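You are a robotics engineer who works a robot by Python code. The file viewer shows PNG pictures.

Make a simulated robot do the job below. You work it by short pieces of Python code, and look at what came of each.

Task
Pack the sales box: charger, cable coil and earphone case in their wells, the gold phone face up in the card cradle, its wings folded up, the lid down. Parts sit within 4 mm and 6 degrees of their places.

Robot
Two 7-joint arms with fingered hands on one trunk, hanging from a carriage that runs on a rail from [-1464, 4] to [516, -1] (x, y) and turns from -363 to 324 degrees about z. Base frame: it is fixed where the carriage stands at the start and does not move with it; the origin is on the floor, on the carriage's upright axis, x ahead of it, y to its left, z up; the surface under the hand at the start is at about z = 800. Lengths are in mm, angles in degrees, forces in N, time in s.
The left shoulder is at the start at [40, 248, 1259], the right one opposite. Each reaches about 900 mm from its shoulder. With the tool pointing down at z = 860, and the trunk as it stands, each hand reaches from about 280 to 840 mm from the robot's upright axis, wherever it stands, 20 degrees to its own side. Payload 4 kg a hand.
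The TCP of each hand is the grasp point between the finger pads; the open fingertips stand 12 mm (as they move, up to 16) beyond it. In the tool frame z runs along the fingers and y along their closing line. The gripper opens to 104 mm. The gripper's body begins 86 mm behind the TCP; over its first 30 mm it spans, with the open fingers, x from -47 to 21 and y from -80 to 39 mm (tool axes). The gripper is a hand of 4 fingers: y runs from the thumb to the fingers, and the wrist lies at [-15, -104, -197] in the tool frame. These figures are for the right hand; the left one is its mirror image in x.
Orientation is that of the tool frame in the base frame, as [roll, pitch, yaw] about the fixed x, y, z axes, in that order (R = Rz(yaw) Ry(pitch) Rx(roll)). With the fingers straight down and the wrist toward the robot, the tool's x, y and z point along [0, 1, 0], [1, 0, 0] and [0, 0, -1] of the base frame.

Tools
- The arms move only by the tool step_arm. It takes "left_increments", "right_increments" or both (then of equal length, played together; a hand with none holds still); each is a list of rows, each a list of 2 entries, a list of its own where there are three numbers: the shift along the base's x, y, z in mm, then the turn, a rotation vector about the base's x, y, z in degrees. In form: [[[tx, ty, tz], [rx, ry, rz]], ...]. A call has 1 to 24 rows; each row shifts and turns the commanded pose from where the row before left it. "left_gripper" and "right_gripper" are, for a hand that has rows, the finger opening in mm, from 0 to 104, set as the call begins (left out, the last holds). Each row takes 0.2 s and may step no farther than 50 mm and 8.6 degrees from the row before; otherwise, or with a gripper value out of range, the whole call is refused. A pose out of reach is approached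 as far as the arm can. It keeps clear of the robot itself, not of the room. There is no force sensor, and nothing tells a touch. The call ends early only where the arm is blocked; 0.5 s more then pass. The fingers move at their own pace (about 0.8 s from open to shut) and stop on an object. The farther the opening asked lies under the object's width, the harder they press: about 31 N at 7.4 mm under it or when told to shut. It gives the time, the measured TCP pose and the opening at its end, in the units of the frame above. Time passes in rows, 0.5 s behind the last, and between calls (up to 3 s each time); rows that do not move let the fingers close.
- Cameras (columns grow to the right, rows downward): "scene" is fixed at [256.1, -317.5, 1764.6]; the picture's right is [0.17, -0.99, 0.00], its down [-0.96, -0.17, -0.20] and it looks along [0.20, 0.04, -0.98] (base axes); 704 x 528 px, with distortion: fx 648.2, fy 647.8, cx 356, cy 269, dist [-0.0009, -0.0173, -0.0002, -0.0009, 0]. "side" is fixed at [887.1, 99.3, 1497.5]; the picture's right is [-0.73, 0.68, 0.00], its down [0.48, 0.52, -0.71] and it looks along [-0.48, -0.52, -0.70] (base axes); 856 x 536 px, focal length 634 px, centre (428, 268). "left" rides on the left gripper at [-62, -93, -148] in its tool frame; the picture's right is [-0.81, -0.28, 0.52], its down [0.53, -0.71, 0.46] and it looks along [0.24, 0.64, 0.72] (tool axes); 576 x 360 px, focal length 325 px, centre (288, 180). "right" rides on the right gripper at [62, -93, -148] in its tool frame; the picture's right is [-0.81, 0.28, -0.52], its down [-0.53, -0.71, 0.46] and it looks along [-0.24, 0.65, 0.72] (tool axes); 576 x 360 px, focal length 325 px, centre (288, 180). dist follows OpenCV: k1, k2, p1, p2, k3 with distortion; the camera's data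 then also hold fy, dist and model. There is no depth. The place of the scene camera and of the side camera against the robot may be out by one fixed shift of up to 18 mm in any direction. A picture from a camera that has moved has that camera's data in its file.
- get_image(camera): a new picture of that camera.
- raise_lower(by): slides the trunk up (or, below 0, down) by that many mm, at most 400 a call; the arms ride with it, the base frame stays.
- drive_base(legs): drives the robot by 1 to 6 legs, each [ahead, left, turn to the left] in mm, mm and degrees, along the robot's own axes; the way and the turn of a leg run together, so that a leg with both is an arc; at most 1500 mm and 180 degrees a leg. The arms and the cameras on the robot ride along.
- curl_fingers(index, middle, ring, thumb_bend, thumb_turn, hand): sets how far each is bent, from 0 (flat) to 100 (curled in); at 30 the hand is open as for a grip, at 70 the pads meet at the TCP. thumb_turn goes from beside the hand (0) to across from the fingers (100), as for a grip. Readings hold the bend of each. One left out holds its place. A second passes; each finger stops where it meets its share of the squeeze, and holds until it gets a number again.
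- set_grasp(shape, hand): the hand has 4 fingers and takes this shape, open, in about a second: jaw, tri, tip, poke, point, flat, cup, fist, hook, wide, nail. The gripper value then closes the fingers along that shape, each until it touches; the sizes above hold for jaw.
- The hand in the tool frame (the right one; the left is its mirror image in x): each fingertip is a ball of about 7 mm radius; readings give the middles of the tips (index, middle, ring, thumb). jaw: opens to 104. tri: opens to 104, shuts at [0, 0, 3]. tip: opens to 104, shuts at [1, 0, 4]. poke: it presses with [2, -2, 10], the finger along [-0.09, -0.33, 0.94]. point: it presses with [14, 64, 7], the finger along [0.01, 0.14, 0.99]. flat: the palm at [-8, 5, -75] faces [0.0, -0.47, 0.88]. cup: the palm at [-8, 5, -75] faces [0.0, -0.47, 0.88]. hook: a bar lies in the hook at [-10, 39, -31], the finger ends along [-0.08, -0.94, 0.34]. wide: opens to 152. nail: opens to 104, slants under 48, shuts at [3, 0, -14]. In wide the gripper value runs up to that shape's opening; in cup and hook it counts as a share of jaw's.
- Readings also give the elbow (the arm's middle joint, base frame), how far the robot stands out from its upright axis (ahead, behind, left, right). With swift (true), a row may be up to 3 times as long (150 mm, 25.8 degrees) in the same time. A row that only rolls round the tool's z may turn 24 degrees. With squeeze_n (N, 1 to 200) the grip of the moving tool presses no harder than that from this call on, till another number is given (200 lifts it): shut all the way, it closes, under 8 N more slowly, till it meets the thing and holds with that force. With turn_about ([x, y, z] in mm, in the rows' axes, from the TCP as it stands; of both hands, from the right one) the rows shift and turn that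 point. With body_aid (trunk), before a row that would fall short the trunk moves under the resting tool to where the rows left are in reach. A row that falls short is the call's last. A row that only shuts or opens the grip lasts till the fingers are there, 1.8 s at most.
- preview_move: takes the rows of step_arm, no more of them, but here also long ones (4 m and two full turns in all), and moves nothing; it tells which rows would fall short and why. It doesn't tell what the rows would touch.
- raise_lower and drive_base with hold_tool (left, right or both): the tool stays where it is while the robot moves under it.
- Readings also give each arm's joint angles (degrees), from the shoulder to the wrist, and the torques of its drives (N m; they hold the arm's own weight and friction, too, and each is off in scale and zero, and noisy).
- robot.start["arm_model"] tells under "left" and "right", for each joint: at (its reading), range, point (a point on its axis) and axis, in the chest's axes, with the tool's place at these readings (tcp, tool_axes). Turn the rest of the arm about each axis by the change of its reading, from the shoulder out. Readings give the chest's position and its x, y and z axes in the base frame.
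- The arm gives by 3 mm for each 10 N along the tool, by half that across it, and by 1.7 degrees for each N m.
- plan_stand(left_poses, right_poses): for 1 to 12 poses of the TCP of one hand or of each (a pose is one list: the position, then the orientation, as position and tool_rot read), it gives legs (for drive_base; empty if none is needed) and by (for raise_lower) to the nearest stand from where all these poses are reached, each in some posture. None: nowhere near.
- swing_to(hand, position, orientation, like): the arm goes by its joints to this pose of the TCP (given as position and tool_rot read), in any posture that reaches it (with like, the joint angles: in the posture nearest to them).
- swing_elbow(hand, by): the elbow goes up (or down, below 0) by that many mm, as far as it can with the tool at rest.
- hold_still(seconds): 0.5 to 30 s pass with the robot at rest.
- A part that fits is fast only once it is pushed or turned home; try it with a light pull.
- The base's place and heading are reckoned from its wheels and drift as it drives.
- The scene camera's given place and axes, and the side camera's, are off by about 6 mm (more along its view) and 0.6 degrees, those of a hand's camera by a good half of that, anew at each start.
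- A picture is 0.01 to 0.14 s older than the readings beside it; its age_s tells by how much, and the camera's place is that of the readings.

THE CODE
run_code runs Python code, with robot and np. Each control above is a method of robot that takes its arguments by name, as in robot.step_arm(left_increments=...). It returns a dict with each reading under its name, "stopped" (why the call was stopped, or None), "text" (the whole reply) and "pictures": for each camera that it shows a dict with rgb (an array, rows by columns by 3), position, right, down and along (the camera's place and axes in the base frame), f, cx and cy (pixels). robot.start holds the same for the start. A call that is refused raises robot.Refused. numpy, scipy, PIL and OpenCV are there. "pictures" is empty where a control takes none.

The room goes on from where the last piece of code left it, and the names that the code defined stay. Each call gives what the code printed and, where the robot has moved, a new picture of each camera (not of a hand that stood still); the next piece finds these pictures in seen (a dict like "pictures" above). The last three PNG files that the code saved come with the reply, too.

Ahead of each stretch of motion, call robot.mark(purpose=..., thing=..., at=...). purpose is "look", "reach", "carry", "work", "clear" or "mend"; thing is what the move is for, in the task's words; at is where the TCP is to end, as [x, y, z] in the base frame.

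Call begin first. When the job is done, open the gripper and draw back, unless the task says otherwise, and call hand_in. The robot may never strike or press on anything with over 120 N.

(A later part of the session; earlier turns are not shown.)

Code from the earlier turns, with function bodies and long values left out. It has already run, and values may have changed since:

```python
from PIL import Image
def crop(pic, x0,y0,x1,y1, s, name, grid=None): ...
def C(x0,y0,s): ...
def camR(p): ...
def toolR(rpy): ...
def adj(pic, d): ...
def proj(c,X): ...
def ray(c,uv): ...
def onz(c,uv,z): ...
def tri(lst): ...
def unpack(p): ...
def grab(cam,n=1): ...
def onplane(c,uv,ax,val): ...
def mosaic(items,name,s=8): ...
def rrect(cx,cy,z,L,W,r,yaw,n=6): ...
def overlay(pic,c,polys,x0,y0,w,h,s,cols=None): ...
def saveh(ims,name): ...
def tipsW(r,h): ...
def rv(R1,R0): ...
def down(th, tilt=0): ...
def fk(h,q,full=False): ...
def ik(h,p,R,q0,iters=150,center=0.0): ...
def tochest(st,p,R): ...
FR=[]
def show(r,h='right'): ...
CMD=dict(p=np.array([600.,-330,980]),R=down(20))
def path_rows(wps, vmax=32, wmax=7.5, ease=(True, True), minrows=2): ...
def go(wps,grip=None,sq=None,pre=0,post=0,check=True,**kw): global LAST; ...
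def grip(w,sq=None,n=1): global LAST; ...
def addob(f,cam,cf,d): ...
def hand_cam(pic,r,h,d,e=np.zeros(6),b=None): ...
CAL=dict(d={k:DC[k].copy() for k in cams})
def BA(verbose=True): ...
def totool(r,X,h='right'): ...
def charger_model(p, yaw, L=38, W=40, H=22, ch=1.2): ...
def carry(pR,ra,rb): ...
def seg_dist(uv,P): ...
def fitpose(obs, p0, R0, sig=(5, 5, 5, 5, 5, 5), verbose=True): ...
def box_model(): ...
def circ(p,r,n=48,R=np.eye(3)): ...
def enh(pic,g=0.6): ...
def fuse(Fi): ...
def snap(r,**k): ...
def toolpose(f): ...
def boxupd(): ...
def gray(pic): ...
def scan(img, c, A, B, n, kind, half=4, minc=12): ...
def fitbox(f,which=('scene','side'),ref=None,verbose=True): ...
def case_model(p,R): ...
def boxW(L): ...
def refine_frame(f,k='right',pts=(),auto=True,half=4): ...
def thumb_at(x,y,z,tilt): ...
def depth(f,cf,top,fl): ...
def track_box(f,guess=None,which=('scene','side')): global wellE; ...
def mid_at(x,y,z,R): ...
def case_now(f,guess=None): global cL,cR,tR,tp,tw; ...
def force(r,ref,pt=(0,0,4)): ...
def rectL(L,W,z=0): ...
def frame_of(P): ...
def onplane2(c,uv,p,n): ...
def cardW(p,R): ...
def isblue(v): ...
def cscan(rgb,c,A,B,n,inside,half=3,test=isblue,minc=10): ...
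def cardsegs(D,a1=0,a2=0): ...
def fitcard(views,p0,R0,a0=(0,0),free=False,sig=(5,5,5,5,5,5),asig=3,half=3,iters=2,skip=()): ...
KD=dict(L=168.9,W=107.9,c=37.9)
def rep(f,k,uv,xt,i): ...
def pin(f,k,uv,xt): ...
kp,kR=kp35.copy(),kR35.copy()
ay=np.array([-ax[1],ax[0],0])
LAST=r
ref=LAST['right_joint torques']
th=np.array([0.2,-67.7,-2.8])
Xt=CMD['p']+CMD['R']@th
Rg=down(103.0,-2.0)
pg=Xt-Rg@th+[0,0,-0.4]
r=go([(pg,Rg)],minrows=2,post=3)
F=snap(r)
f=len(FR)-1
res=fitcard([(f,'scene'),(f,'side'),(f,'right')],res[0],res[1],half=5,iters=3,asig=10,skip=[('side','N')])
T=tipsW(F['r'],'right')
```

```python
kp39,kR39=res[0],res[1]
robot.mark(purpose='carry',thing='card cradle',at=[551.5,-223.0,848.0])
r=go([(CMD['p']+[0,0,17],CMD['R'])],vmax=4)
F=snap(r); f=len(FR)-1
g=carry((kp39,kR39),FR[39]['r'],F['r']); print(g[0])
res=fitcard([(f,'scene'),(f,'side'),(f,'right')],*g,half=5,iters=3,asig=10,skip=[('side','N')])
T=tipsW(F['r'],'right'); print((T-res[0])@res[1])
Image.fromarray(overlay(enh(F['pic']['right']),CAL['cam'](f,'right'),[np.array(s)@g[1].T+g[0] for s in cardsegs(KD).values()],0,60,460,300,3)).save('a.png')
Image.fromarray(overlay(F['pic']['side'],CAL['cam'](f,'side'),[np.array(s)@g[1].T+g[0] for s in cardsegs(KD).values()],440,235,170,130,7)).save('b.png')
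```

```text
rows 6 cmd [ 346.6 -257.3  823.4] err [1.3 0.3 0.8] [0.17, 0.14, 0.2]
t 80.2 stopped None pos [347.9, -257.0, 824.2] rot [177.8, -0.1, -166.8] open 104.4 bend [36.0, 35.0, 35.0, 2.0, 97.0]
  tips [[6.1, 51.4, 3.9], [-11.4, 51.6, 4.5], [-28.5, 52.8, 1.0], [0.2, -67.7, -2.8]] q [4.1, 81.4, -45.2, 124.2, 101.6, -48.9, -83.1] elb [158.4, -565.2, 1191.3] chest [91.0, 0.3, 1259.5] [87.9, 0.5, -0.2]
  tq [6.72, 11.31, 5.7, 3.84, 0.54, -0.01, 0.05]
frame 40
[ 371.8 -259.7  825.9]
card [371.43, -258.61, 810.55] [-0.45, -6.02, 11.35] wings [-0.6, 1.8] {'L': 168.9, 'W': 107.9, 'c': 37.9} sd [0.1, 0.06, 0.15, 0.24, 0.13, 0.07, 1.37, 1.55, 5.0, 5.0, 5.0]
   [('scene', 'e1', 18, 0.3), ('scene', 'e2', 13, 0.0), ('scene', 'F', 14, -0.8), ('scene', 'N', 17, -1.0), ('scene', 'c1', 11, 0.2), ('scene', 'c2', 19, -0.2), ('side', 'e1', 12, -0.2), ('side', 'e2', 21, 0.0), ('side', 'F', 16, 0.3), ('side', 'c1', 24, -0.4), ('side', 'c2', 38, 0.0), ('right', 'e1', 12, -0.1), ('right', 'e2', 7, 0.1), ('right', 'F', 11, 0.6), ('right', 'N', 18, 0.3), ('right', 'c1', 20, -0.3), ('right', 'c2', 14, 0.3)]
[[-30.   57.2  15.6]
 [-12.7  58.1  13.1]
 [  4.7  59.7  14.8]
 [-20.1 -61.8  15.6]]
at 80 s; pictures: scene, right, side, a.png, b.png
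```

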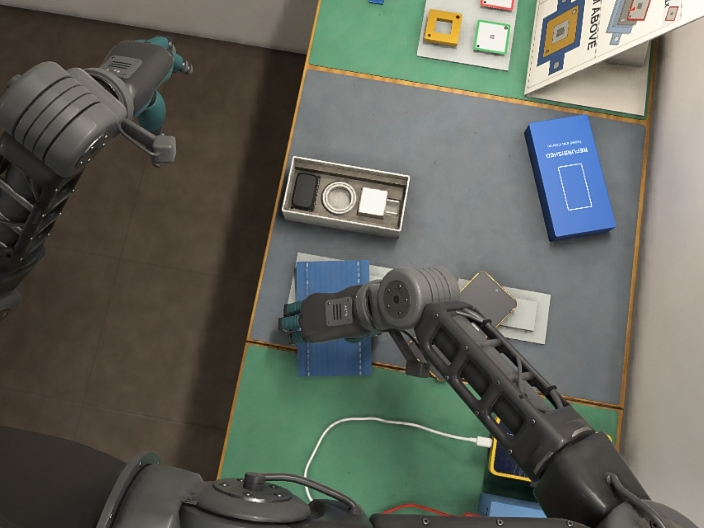

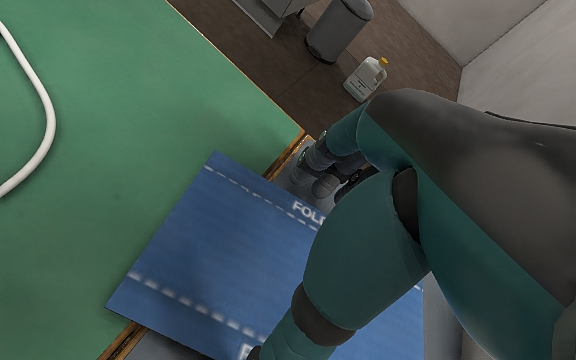

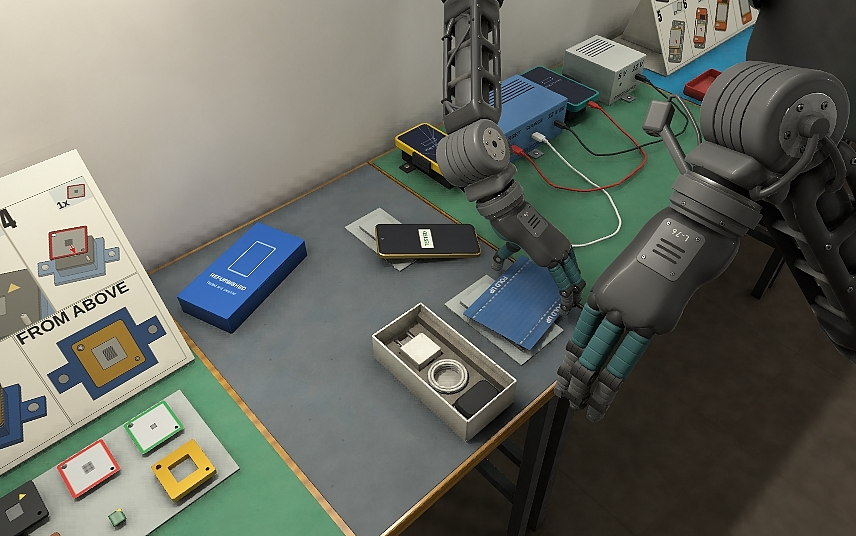

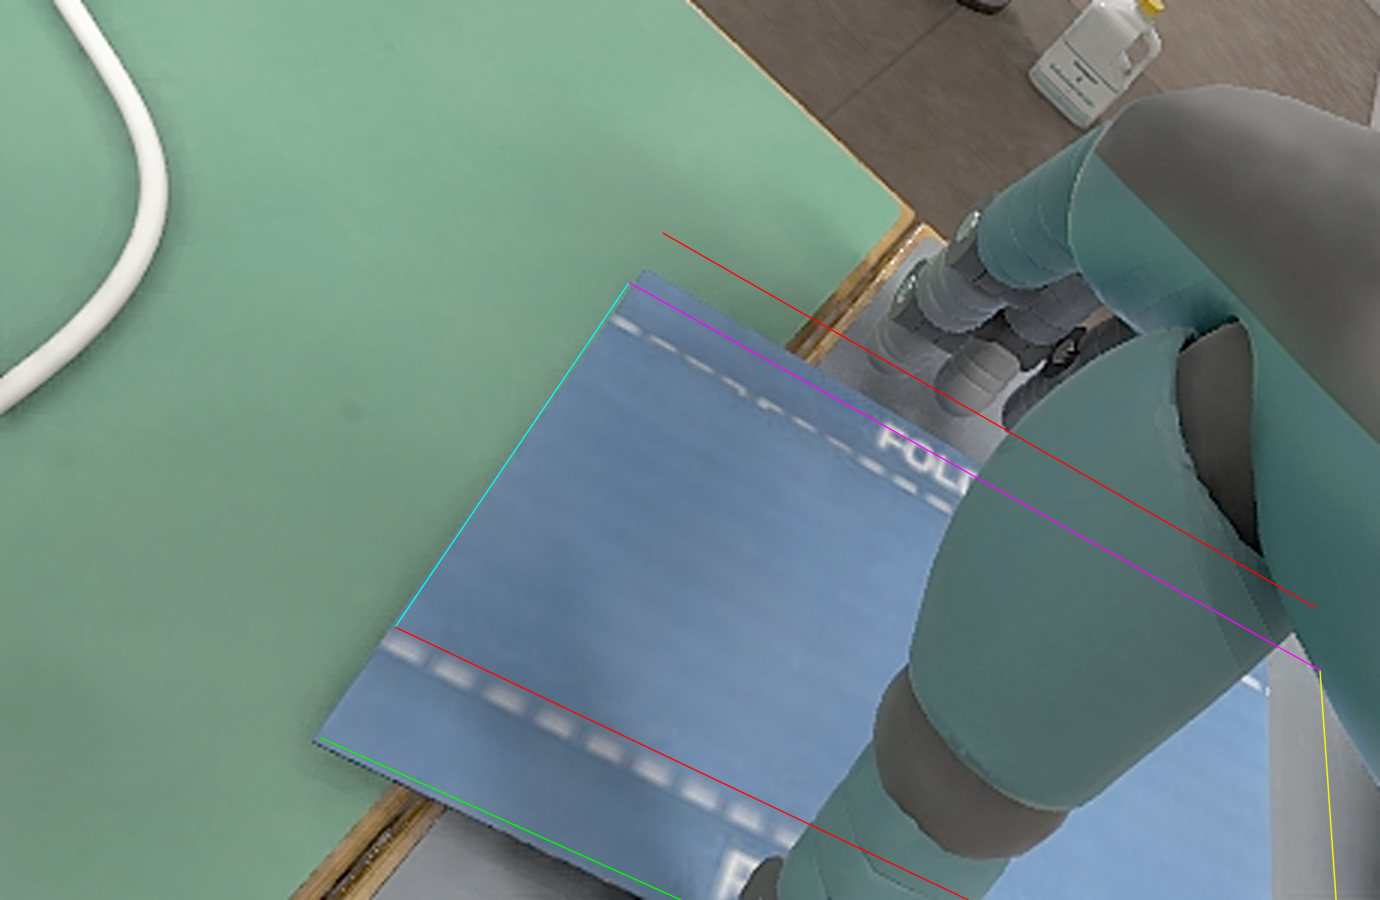

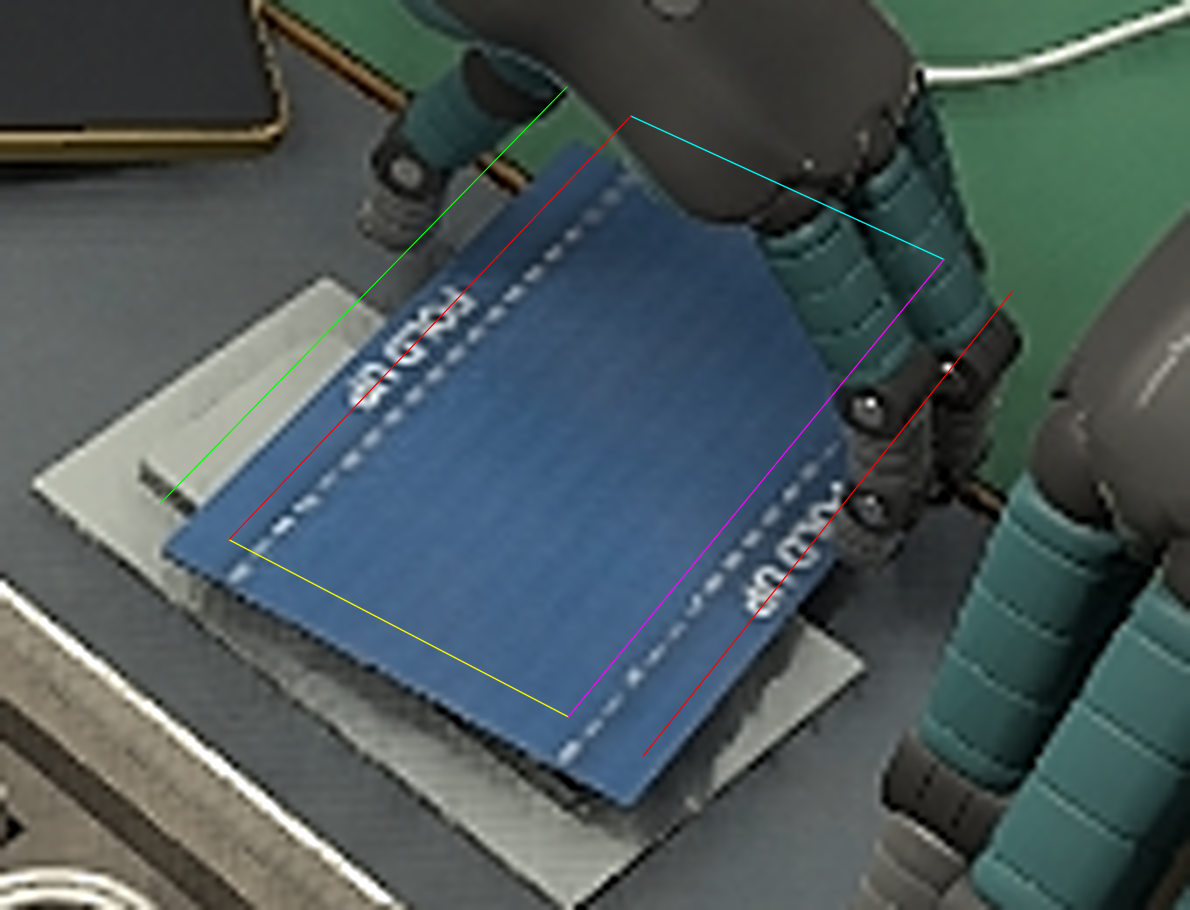

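```python
kp,kR=res[0].copy(),res[1].copy()
yw=11.4; ax=np.array([np.cos(np.radians(yw)),np.sin(np.radians(yw)),0]); ay=np.array([-ax[1],ax[0],0])
Rg=down(90+yw,-2.4)
pg=kp-7*ax+4.2*ay; pg[2]=809.6
robot.mark(purpose='mend',thing='card cradle',at=pg.round(1).tolist())
ref=LAST['right_joint torques']
r=go([(pg+[-2,0,11],Rg),(pg,Rg)],grip=120,sq=7,vmax=6)
print(force(r,ref,(0,-67,4)))
F=snap(r); f=len(FR)-1
res=fitcard([(f,'scene'),(f,'side'),(f,'right')],kp,kR,half=4,iters=2,asig=10,skip=[('side','N')])
T=tipsW(F['r'],'right'); print(T); print((T-res[0])@res[1]); print(F['r']['right_position'],F['r']['right_shape'])
Image.fromarray(overlay(enh(F['pic']['right']),CAL['cam'](f,'right'),[t[None] for t in T],280,110,100,100,7)).save('a.png')
Image.fromarray(overlay(enh(F['pic']['side']),CAL['cam'](f,'side'),[t[None] for t in T],470,235,130,100,9)).save('b.png')
```

```text
rows 7 cmd [ 363.7 -255.9  809.6] err [ 1.   0.5 -0.1] [-0.02, 0.1, 0.2]
t 81.9 stopped None pos [364.7, -255.4, 809.5] rot [177.6, -0.1, -168.4] open 119.4 bend [27.0, 26.0, 25.0, 5.0, 97.0]
  tips [[5.9, 65.9, -1.6], [-11.1, 67.6, 0.0], [-27.1, 67.1, -4.1], [0.2, -67.7, -2.8]] q [5.3, 77.2, -45.2, 120.3, 100.1, -50.6, -82.2] elb [160.9, -559.3, 1167.4] chest [91.0, 0.3, 1259.5] [87.9, 0.5, -0.2]
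  tq [6.61, 10.9, 5.38, 4.11, 0.35, 0.11, 0.06]
(array([-0.4, -0.2,  1.4]), array([0.2, 0.3, 0.7]))
frame 41
card [371.28, -258.65, 810.23] [-0.97, -5.83, 11.26] wings [0.0, 2.8] {'L': 168.9, 'W': 107.9, 'c': 37.9} sd [0.09, 0.06, 0.14, 0.22, 0.11, 0.07, 1.12, 1.36, 5.0, 5.0, 5.0]
   [('scene', 'e1', 18, 0.4), ('scene', 'e2', 14, 0.2), ('scene', 'F', 16, -0.6), ('scene', 'N', 17, -0.8), ('scene', 'c1', 11, 0.0), ('scene', 'c2', 20, -0.1), ('side', 'e1', 14, 0.1), ('side', 'e2', 15, -0.2), ('side', 'F', 16, -0.1), ('side', 'c1', 21, -0.0), ('side', 'c2', 24, -0.0), ('right', 'e1', 15, -0.1), ('right', 'e2', 12, -0.2), ('right', 'F', 10, 0.0), ('right', 'N', 18, 0.5), ('right', 'c1', 22, -0.0), ('right', 'c2', 15, 0.1)]
[[ 345.5 -192.6  814.3]
 [ 361.8 -187.5  812.7]
 [ 377.6 -184.9  816.8]
 [ 377.8 -322.3  810.1]]
[[-11.9  69.7   6.5]
 [  4.8  71.6   3.3]
 [ 21.2  71.    5.6]
 [ -6.  -63.7  -0.6]]
[ 364.5 -255.9  810. ] wide
at 82 s; pictures: scene, right, side, a.png, b.png
```

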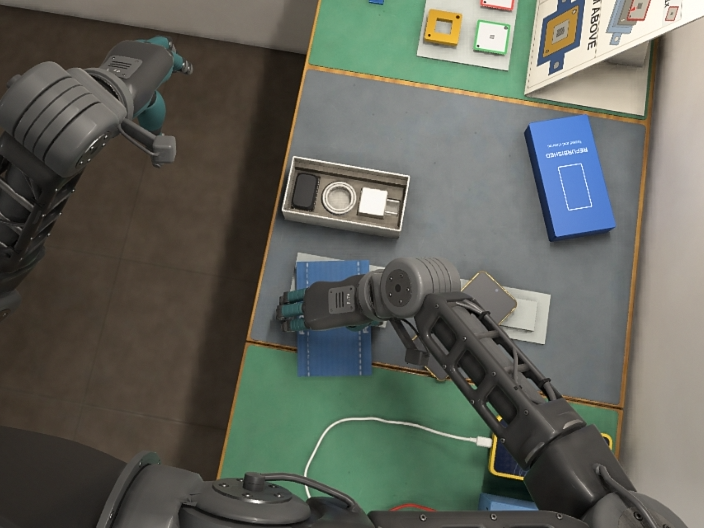

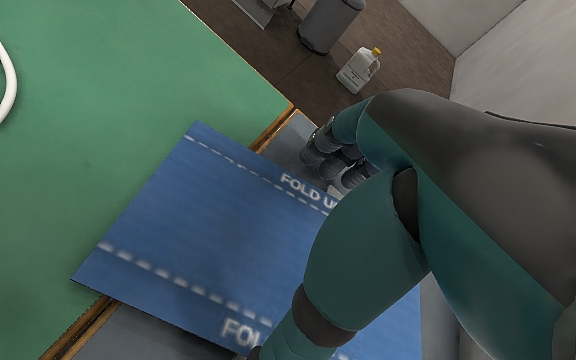

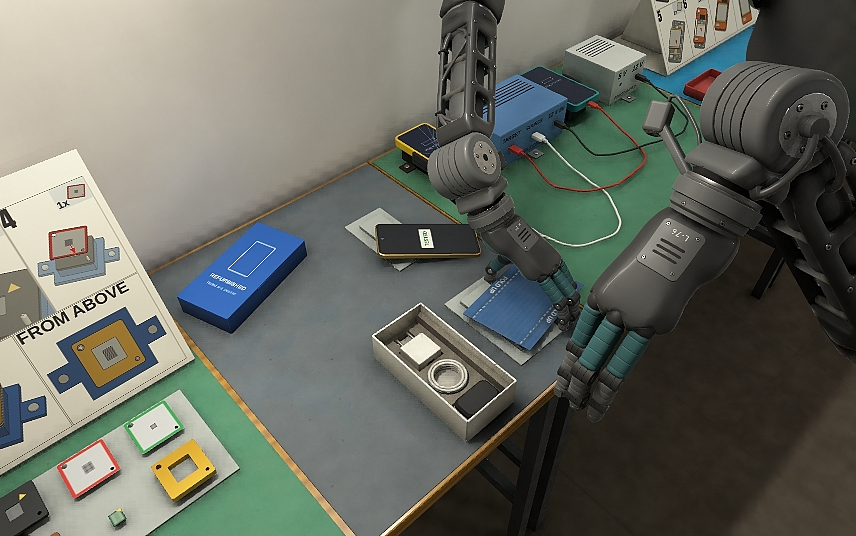

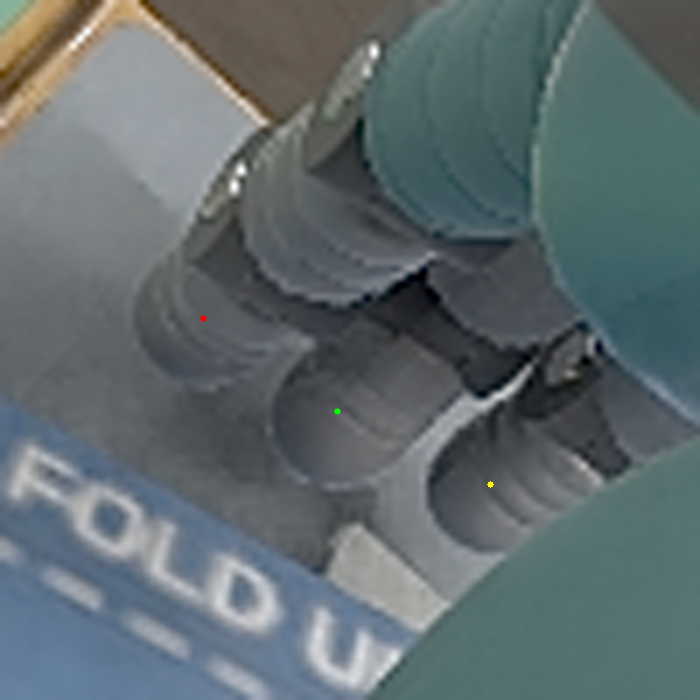

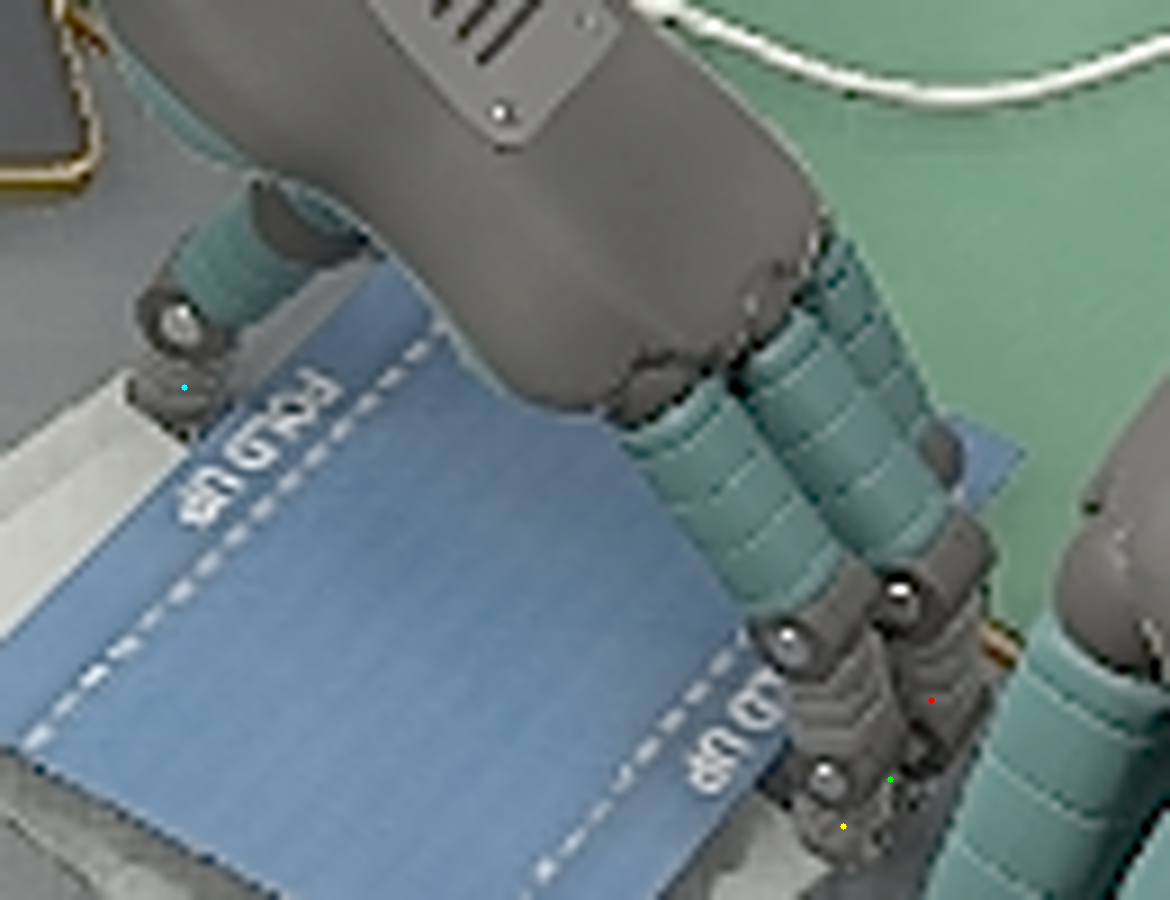

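```python
ref=LAST['right_joint torques']
r=robot.curl_fingers(index=44,middle=44,ring=44,hand='right'); LAST=r; show(r)
prev=None
for i in range(3):
    if prev is not None and np.abs(np.array(r['right_fingertips'])-prev).max()<0.5: break
    prev=np.array(r['right_fingertips']); r=robot.hold_still(seconds=0.5); LAST=r; print(r['time_s'],r['right_bend'],r['right_fingertips'])
print(force(r,ref,(-10,54,8)))
F=snap(r); f=len(FR)-1
res=fitcard([(f,'scene'),(f,'side'),(f,'right')],kp-2*ay,kR,half=5,iters=3,asig=20,skip=[('side','N')])
T=tipsW(F['r'],'right'); print(T); print((T-res[0])@res[1]); print(F['r']['right_position'],F['r']['right_shape'])
Image.fromarray(overlay(enh(F['pic']['right']),CAL['cam'](f,'right'),[t[None] for t in T],280,110,100,100,7)).save('a.png')
Image.fromarray(overlay(enh(F['pic']['side']),CAL['cam'](f,'side'),[t[None] for t in T],455,235,145,130,8)).save('b.png')
```

```text
t 83.2 stopped None pos [364.5, -255.3, 809.4] rot [177.7, -0.1, -168.4] open 105.4 bend [37.0, 36.0, 36.0, 1.0, 97.0]
  tips [[6.3, 50.5, 2.9], [-10.5, 51.1, 1.9], [-27.0, 51.5, 0.0], [-0.1, -68.4, -2.7]] q [5.3, 77.3, -45.2, 120.3, 100.0, -50.5, -82.1] elb [160.9, -559.3, 1167.4] chest [91.0, 0.4, 1259.5] [87.9, 0.5, -0.2]
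  tq [6.43, 10.67, 5.77, 3.32, 0.41, 0.02, 0.0]
83.7 [38.0, 38.0, 38.0, 0.0, 97.0] [[6.7, 48.0, 3.2], [-10.9, 49.1, 3.9], [-28.4, 47.4, 1.2], [1.2, -71.8, -4.0]]
84.2 [38.0, 38.0, 38.0, 0.0, 97.0] [[7.8, 48.8, 3.8], [-10.9, 49.1, 3.9], [-28.4, 49.1, 1.1], [0.1, -70.4, -3.8]]
84.7 [38.0, 38.0, 38.0, 0.0, 97.0] [[7.8, 48.8, 3.8], [-10.9, 49.1, 3.9], [-28.4, 49.1, 1.1], [0.1, -70.4, -3.8]]
(array([-0.1,  0.5, -1. ]), array([0.2, 0.5, 0.7]))
frame 42
card [372.71, -265.39, 810.43] [-0.96, -5.89, 11.36] wings [0.1, 3.3] {'L': 168.9, 'W': 107.9, 'c': 37.9} sd [0.09, 0.06, 0.14, 0.22, 0.12, 0.07, 1.18, 1.54, 5.0, 5.0, 5.0]
   [('scene', 'e1', 17, 0.1), ('scene', 'e2', 12, 0.3), ('scene', 'F', 14, -0.4), ('scene', 'N', 17, -0.8), ('scene', 'c1', 12, 0.1), ('scene', 'c2', 19, -0.1), ('side', 'e1', 9, 0.1), ('side', 'e2', 20, -0.3), ('side', 'F', 18, 0.0), ('side', 'c1', 23, 0.0), ('side', 'c2', 31, 0.1), ('right', 'e1', 14, -0.0), ('right', 'e2', 9, -0.3), ('right', 'F', 10, 0.0), ('right', 'N', 18, 0.4), ('right', 'c1', 20, -0.1), ('right', 'c2', 13, 0.1)]
[[ 346.8 -209.7  808.2]
 [ 365.1 -205.6  808.1]
 [ 382.3 -202.2  810.8]
 [ 378.5 -325.1  810.9]]
[[-14.6  59.7   0.3]
 [  4.   60.2  -1.8]
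 [ 21.7  60.1  -0.8]
 [ -6.1 -59.7   0.1]]
[ 364.3 -256.   810. ] fingers
at 85 s; pictures: scene, right, side, a.png, b.png
```

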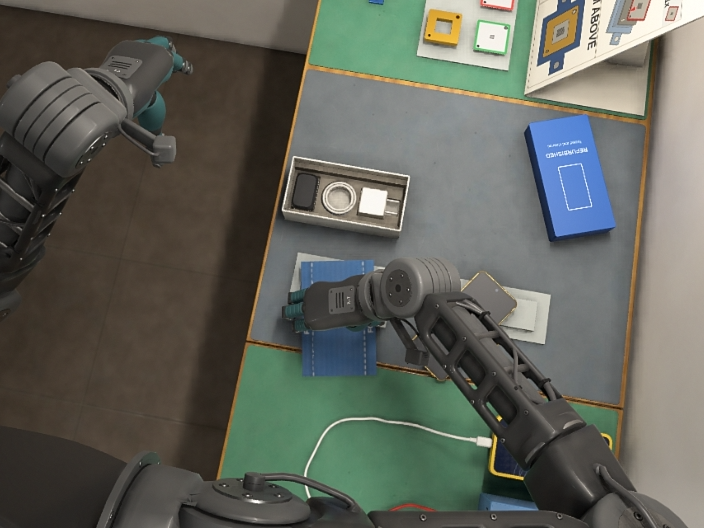

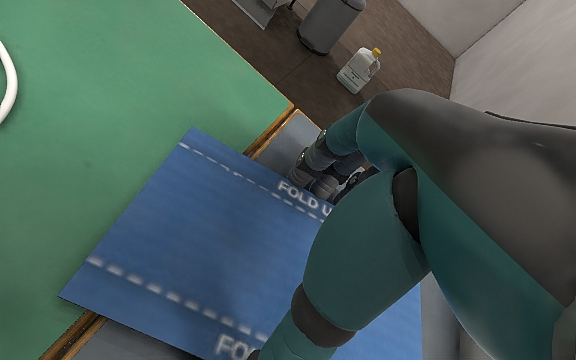

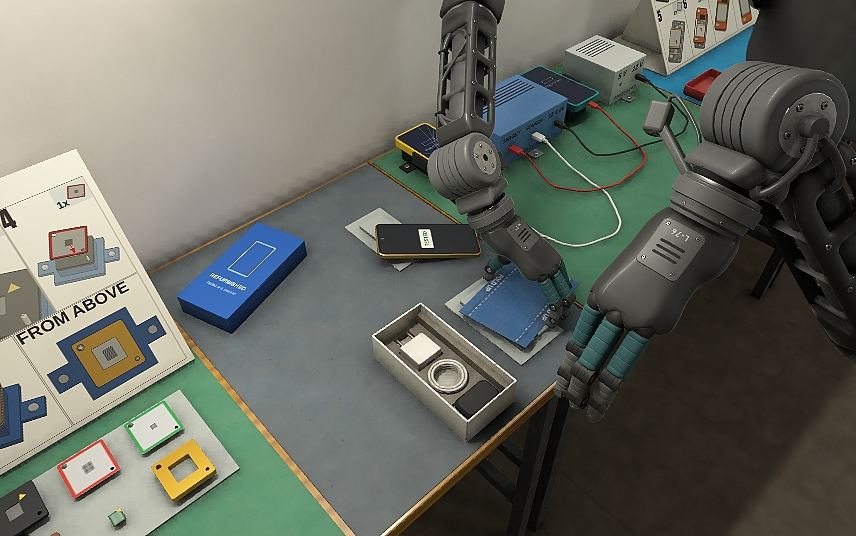

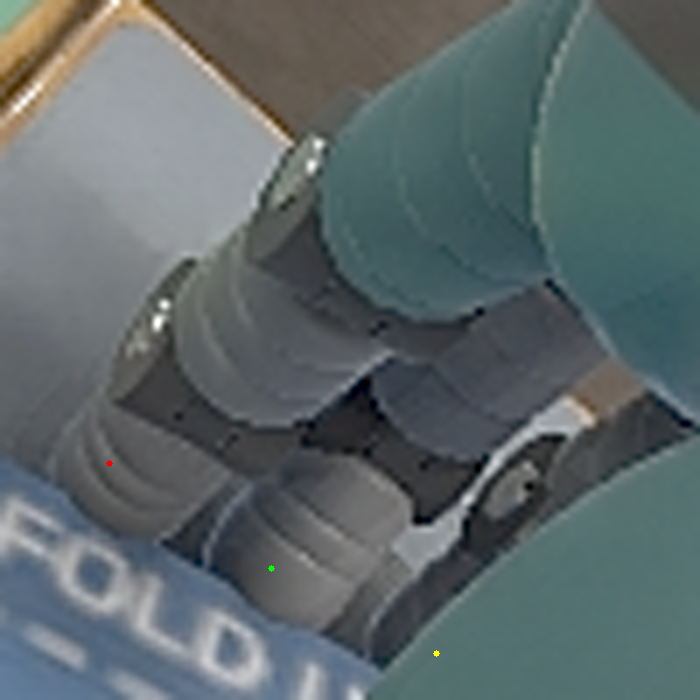

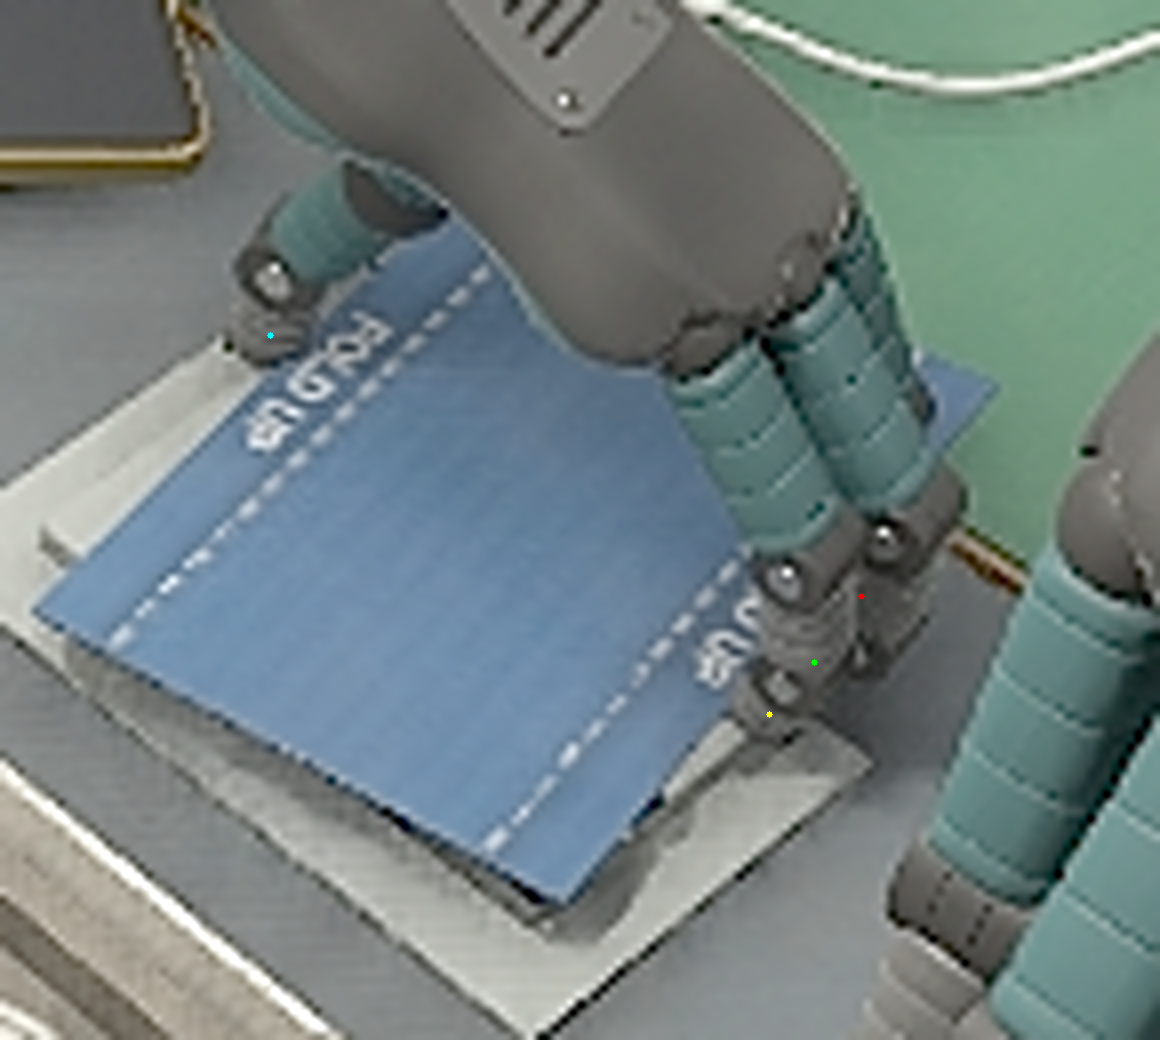

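```python
kp42,kR42=res[0],res[1]
robot.mark(purpose='carry',thing='card cradle',at=[540.0,-239.0,848.0])
r=go([(CMD['p']+[-1,0,18],CMD['R'])],vmax=6)
F=snap(r); f=len(FR)-1
g=carry((kp42,kR42),FR[42]['r'],F['r']); print(g[0])
res=fitcard([(f,'scene'),(f,'side'),(f,'right')],*g,half=5,iters=3,asig=20,skip=[('side','N')])
T=tipsW(F['r'],'right'); print((T-res[0])@res[1])
Image.fromarray(overlay(enh(F['pic']['right']),CAL['cam'](f,'right'),[np.array(s)@g[1].T+g[0] for s in cardsegs(KD).values()],0,60,460,300,3)).save('a.png')
Image.fromarray(overlay(F['pic']['side'],CAL['cam'](f,'side'),[np.array(s)@g[1].T+g[0] for s in cardsegs(KD).values()],440,235,170,130,7)).save('b.png')
```

```text
rows 5 cmd [ 362.7 -255.9  827.6] err [1.  1.6 0.3] [-0.02, 0.1, 0.3]
t 86.1 stopped None pos [363.7, -254.3, 827.9] rot [177.6, -0.1, -168.3] open 96.8 bend [40.0, 39.0, 40.0, 1.0, 98.0]
  tips [[6.5, 44.9, 5.4], [-10.4, 47.4, 3.4], [-27.0, 46.5, 0.5], [-0.4, -66.7, -2.1]] q [5.5, 79.7, -44.2, 122.9, 101.5, -50.5, -81.1] elb [161.1, -567.0, 1183.3] chest [91.0, 0.4, 1259.5] [87.9, 0.5, -0.2]
  tq [7.25, 11.36, 6.11, 4.14, 0.6, 0.03, 0.09]
frame 43
[ 371.6 -264.   828.8]
card [375.42, -260.54, 811.86] [-0.3, -6.16, 9.37] wings [-3.8, 2.9] {'L': 168.9, 'W': 107.9, 'c': 37.9} sd [0.2, 0.08, 0.27, 0.31, 0.32, 0.1, 3.93, 1.76, 5.0, 5.0, 5.0]
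   [('scene', 'e1', 18, 0.6), ('scene', 'e2', 12, 0.9), ('scene', 'F', 15, -0.8), ('scene', 'N', 17, -1.3), ('scene', 'c1', 15, 0.8), ('scene', 'c2', 19, 0.7), ('side', 'e1', 4, 17.4), ('side', 'e2', 16, -0.3), ('side', 'c1', 13, -0.2), ('side', 'c2', 29, -0.1), ('right', 'e1', 1, -0.7), ('right', 'e2', 9, -0.5), ('right', 'N', 17, 0.9), ('right', 'c1', 17, -0.4), ('right', 'c2', 17, -0.3)]
[[-17.8  52.5  15.2]
 [ -0.9  55.6  15.4]
 [ 15.9  55.2  16.5]
 [ -6.3 -59.   16.3]]
at 86 s; pictures: scene, right, side, a.png, b.png
```

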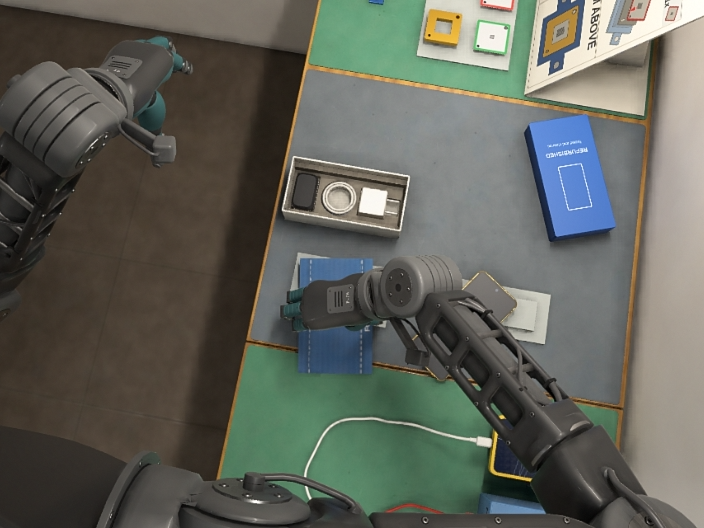

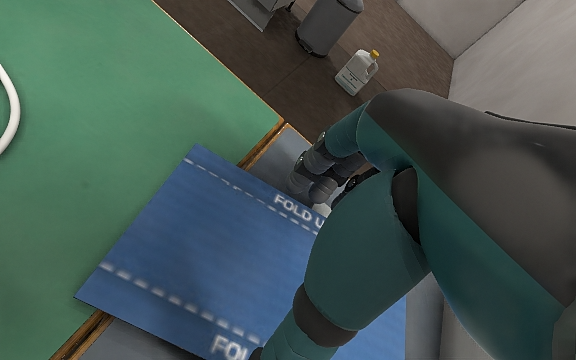

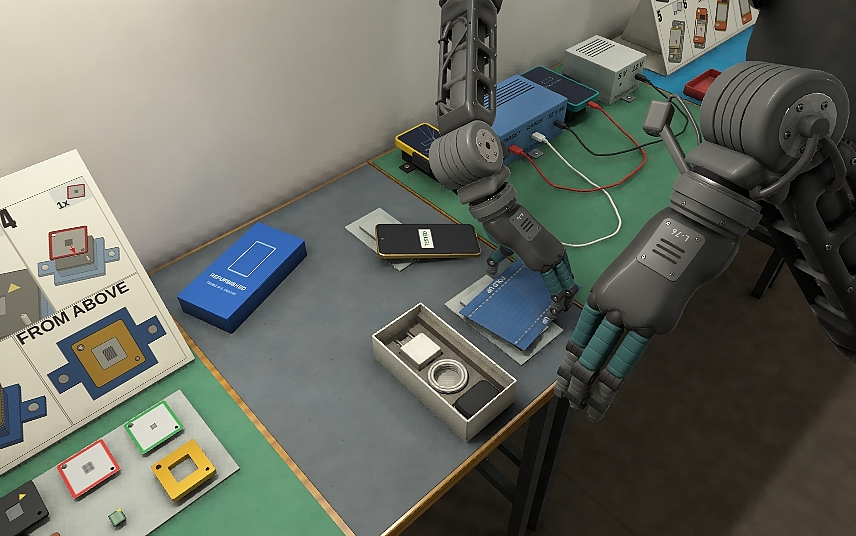

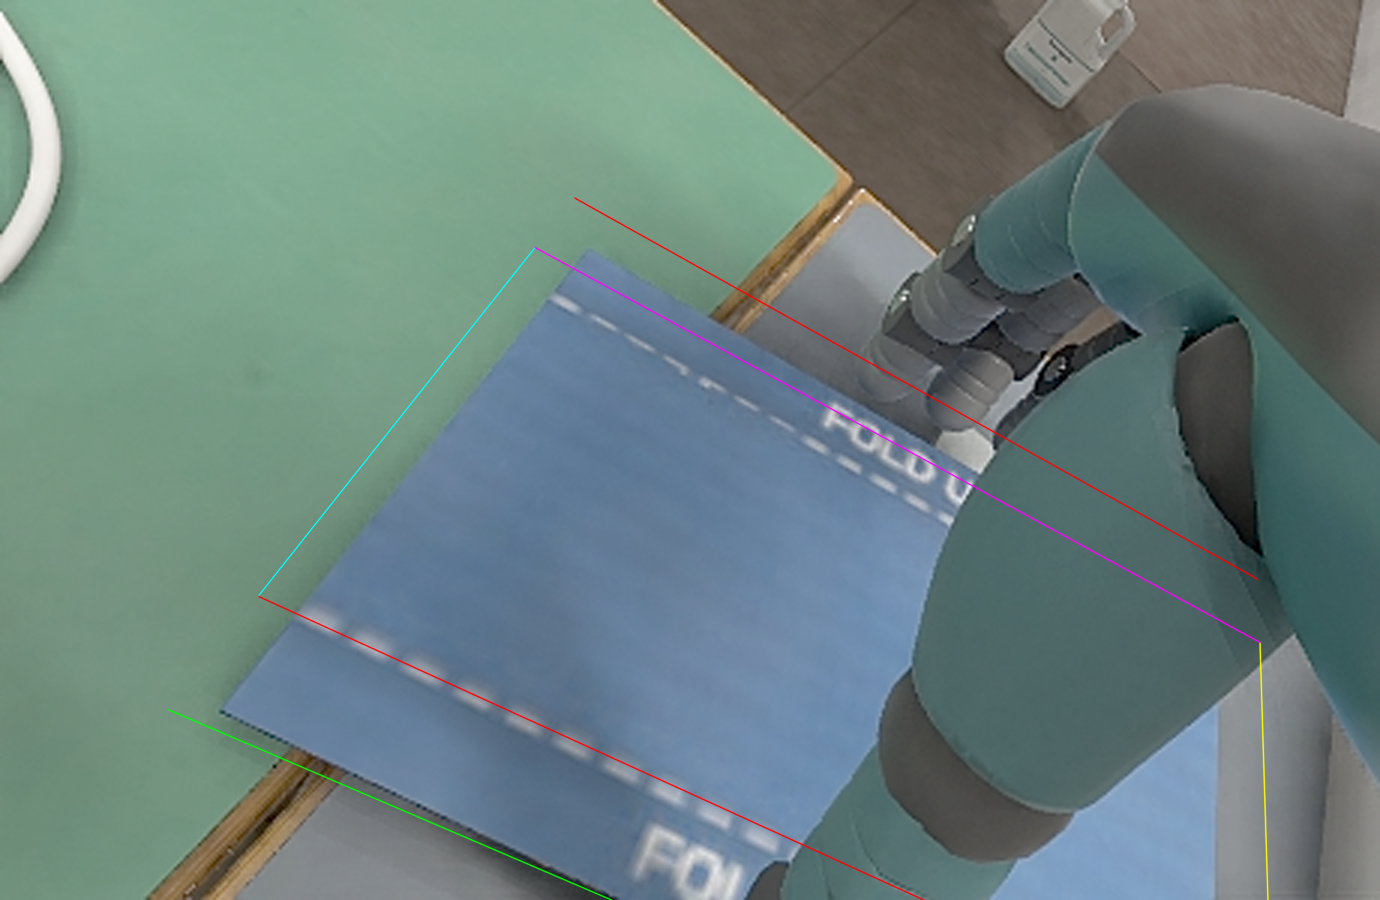

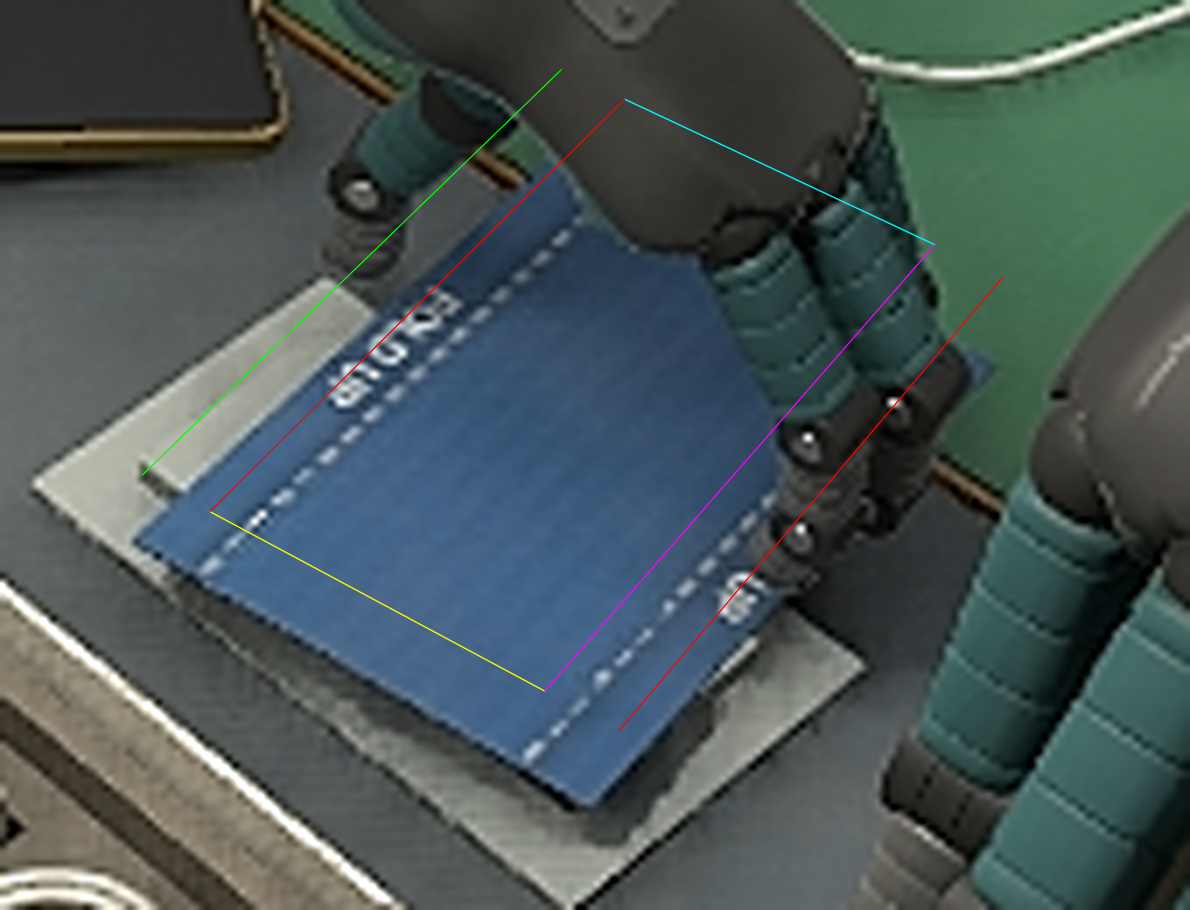

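```python
res43=fitcard([(43,'scene'),(43,'side'),(43,'right')],np.array([374.5,-260.8,810.5]),toolR([-0.9,-5.9,9.2]),half=4,iters=3,asig=20,skip=[('side','N')])
r=robot.hold_still(seconds=0.5); LAST=r; show(r)
F=snap(r); f=len(FR)-1
res=fitcard([(f,'scene'),(f,'side'),(f,'right')],res43[0],res43[1],half=4,iters=3,asig=20,skip=[('side','N')])
Image.fromarray(overlay(enh(F['pic']['right']),CAL['cam'](f,'right'),[],50,120,260,240,5)).save('a.png')
saveh([overlay(enh(FR[k]['pic']['side']),CAL['cam'](k,'side'),[],450,285,100,75,8) for k in (32,f)],'b.png')
```

```text
card [375.73, -260.43, 811.82] [-0.58, -5.94, 9.49] wings [-0.5, 2.5] {'L': 168.9, 'W': 107.9, 'c': 37.9} sd [0.11, 0.06, 0.15, 0.22, 0.12, 0.07, 1.24, 1.52, 5.0, 5.0, 5.0]
   [('scene', 'e1', 17, 0.8), ('scene', 'e2', 13, 0.8), ('scene', 'F', 15, -1.2), ('scene', 'N', 17, -1.8), ('scene', 'c1', 14, 0.8), ('scene', 'c2', 18, 0.6), ('side', 'e1', 10, 0.0), ('side', 'e2', 23, -0.2), ('side', 'F', 18, 0.2), ('side', 'c1', 24, -0.2), ('side', 'c2', 32, -0.2), ('right', 'e1', 15, -0.2), ('right', 'e2', 9, -0.6), ('right', 'F', 9, 0.5), ('right', 'N', 18, 0.5), ('right', 'c1', 22, -0.1), ('right', 'c2', 16, -0.2)]
t 86.6 stopped None pos [363.8, -254.4, 827.9] rot [177.6, -0.1, -168.3] open 96.8 bend [40.0, 39.0, 40.0, 1.0, 98.0]
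  tips [[6.5, 44.9, 5.4], [-10.4, 47.4, 3.4], [-27.0, 46.5, 0.5], [-0.4, -66.7, -2.1]] q [5.5, 79.7, -44.2, 122.9, 101.5, -50.5, -81.1] elb [161.1, -567.0, 1183.3] chest [91.0, 0.3, 1259.5] [87.9, 0.5, -0.2]
  tq [6.86, 10.88, 5.95, 3.96, 0.48, 0.06, 0.04]
frame 44
card [375.66, -260.58, 811.33] [-0.66, -6.08, 9.47] wings [-0.3, 2.6] {'L': 168.9, 'W': 107.9, 'c': 37.9} sd [0.12, 0.06, 0.14, 0.21, 0.12, 0.07, 1.25, 1.49, 5.0, 5.0, 5.0]
   [('scene', 'e1', 17, 0.6), ('scene', 'e2', 13, 0.6), ('scene', 'F', 15, -1.0), ('scene', 'N', 17, -1.8), ('scene', 'c1', 14, 0.6), ('scene', 'c2', 19, 0.4), ('side', 'e1', 10, -0.0), ('side', 'e2', 22, -0.2), ('side', 'F', 18, -0.0), ('side', 'c1', 26, -0.0), ('side', 'c2', 32, -0.0), ('right', 'e1', 14, -0.1), ('right', 'e2', 9, -0.6), ('right', 'F', 9, 0.2), ('right', 'N', 18, 0.7), ('right', 'c1', 22, -0.2), ('right', 'c2', 17, -0.1)]
at 87 s; pictures: scene, side, a.png, b.png
```

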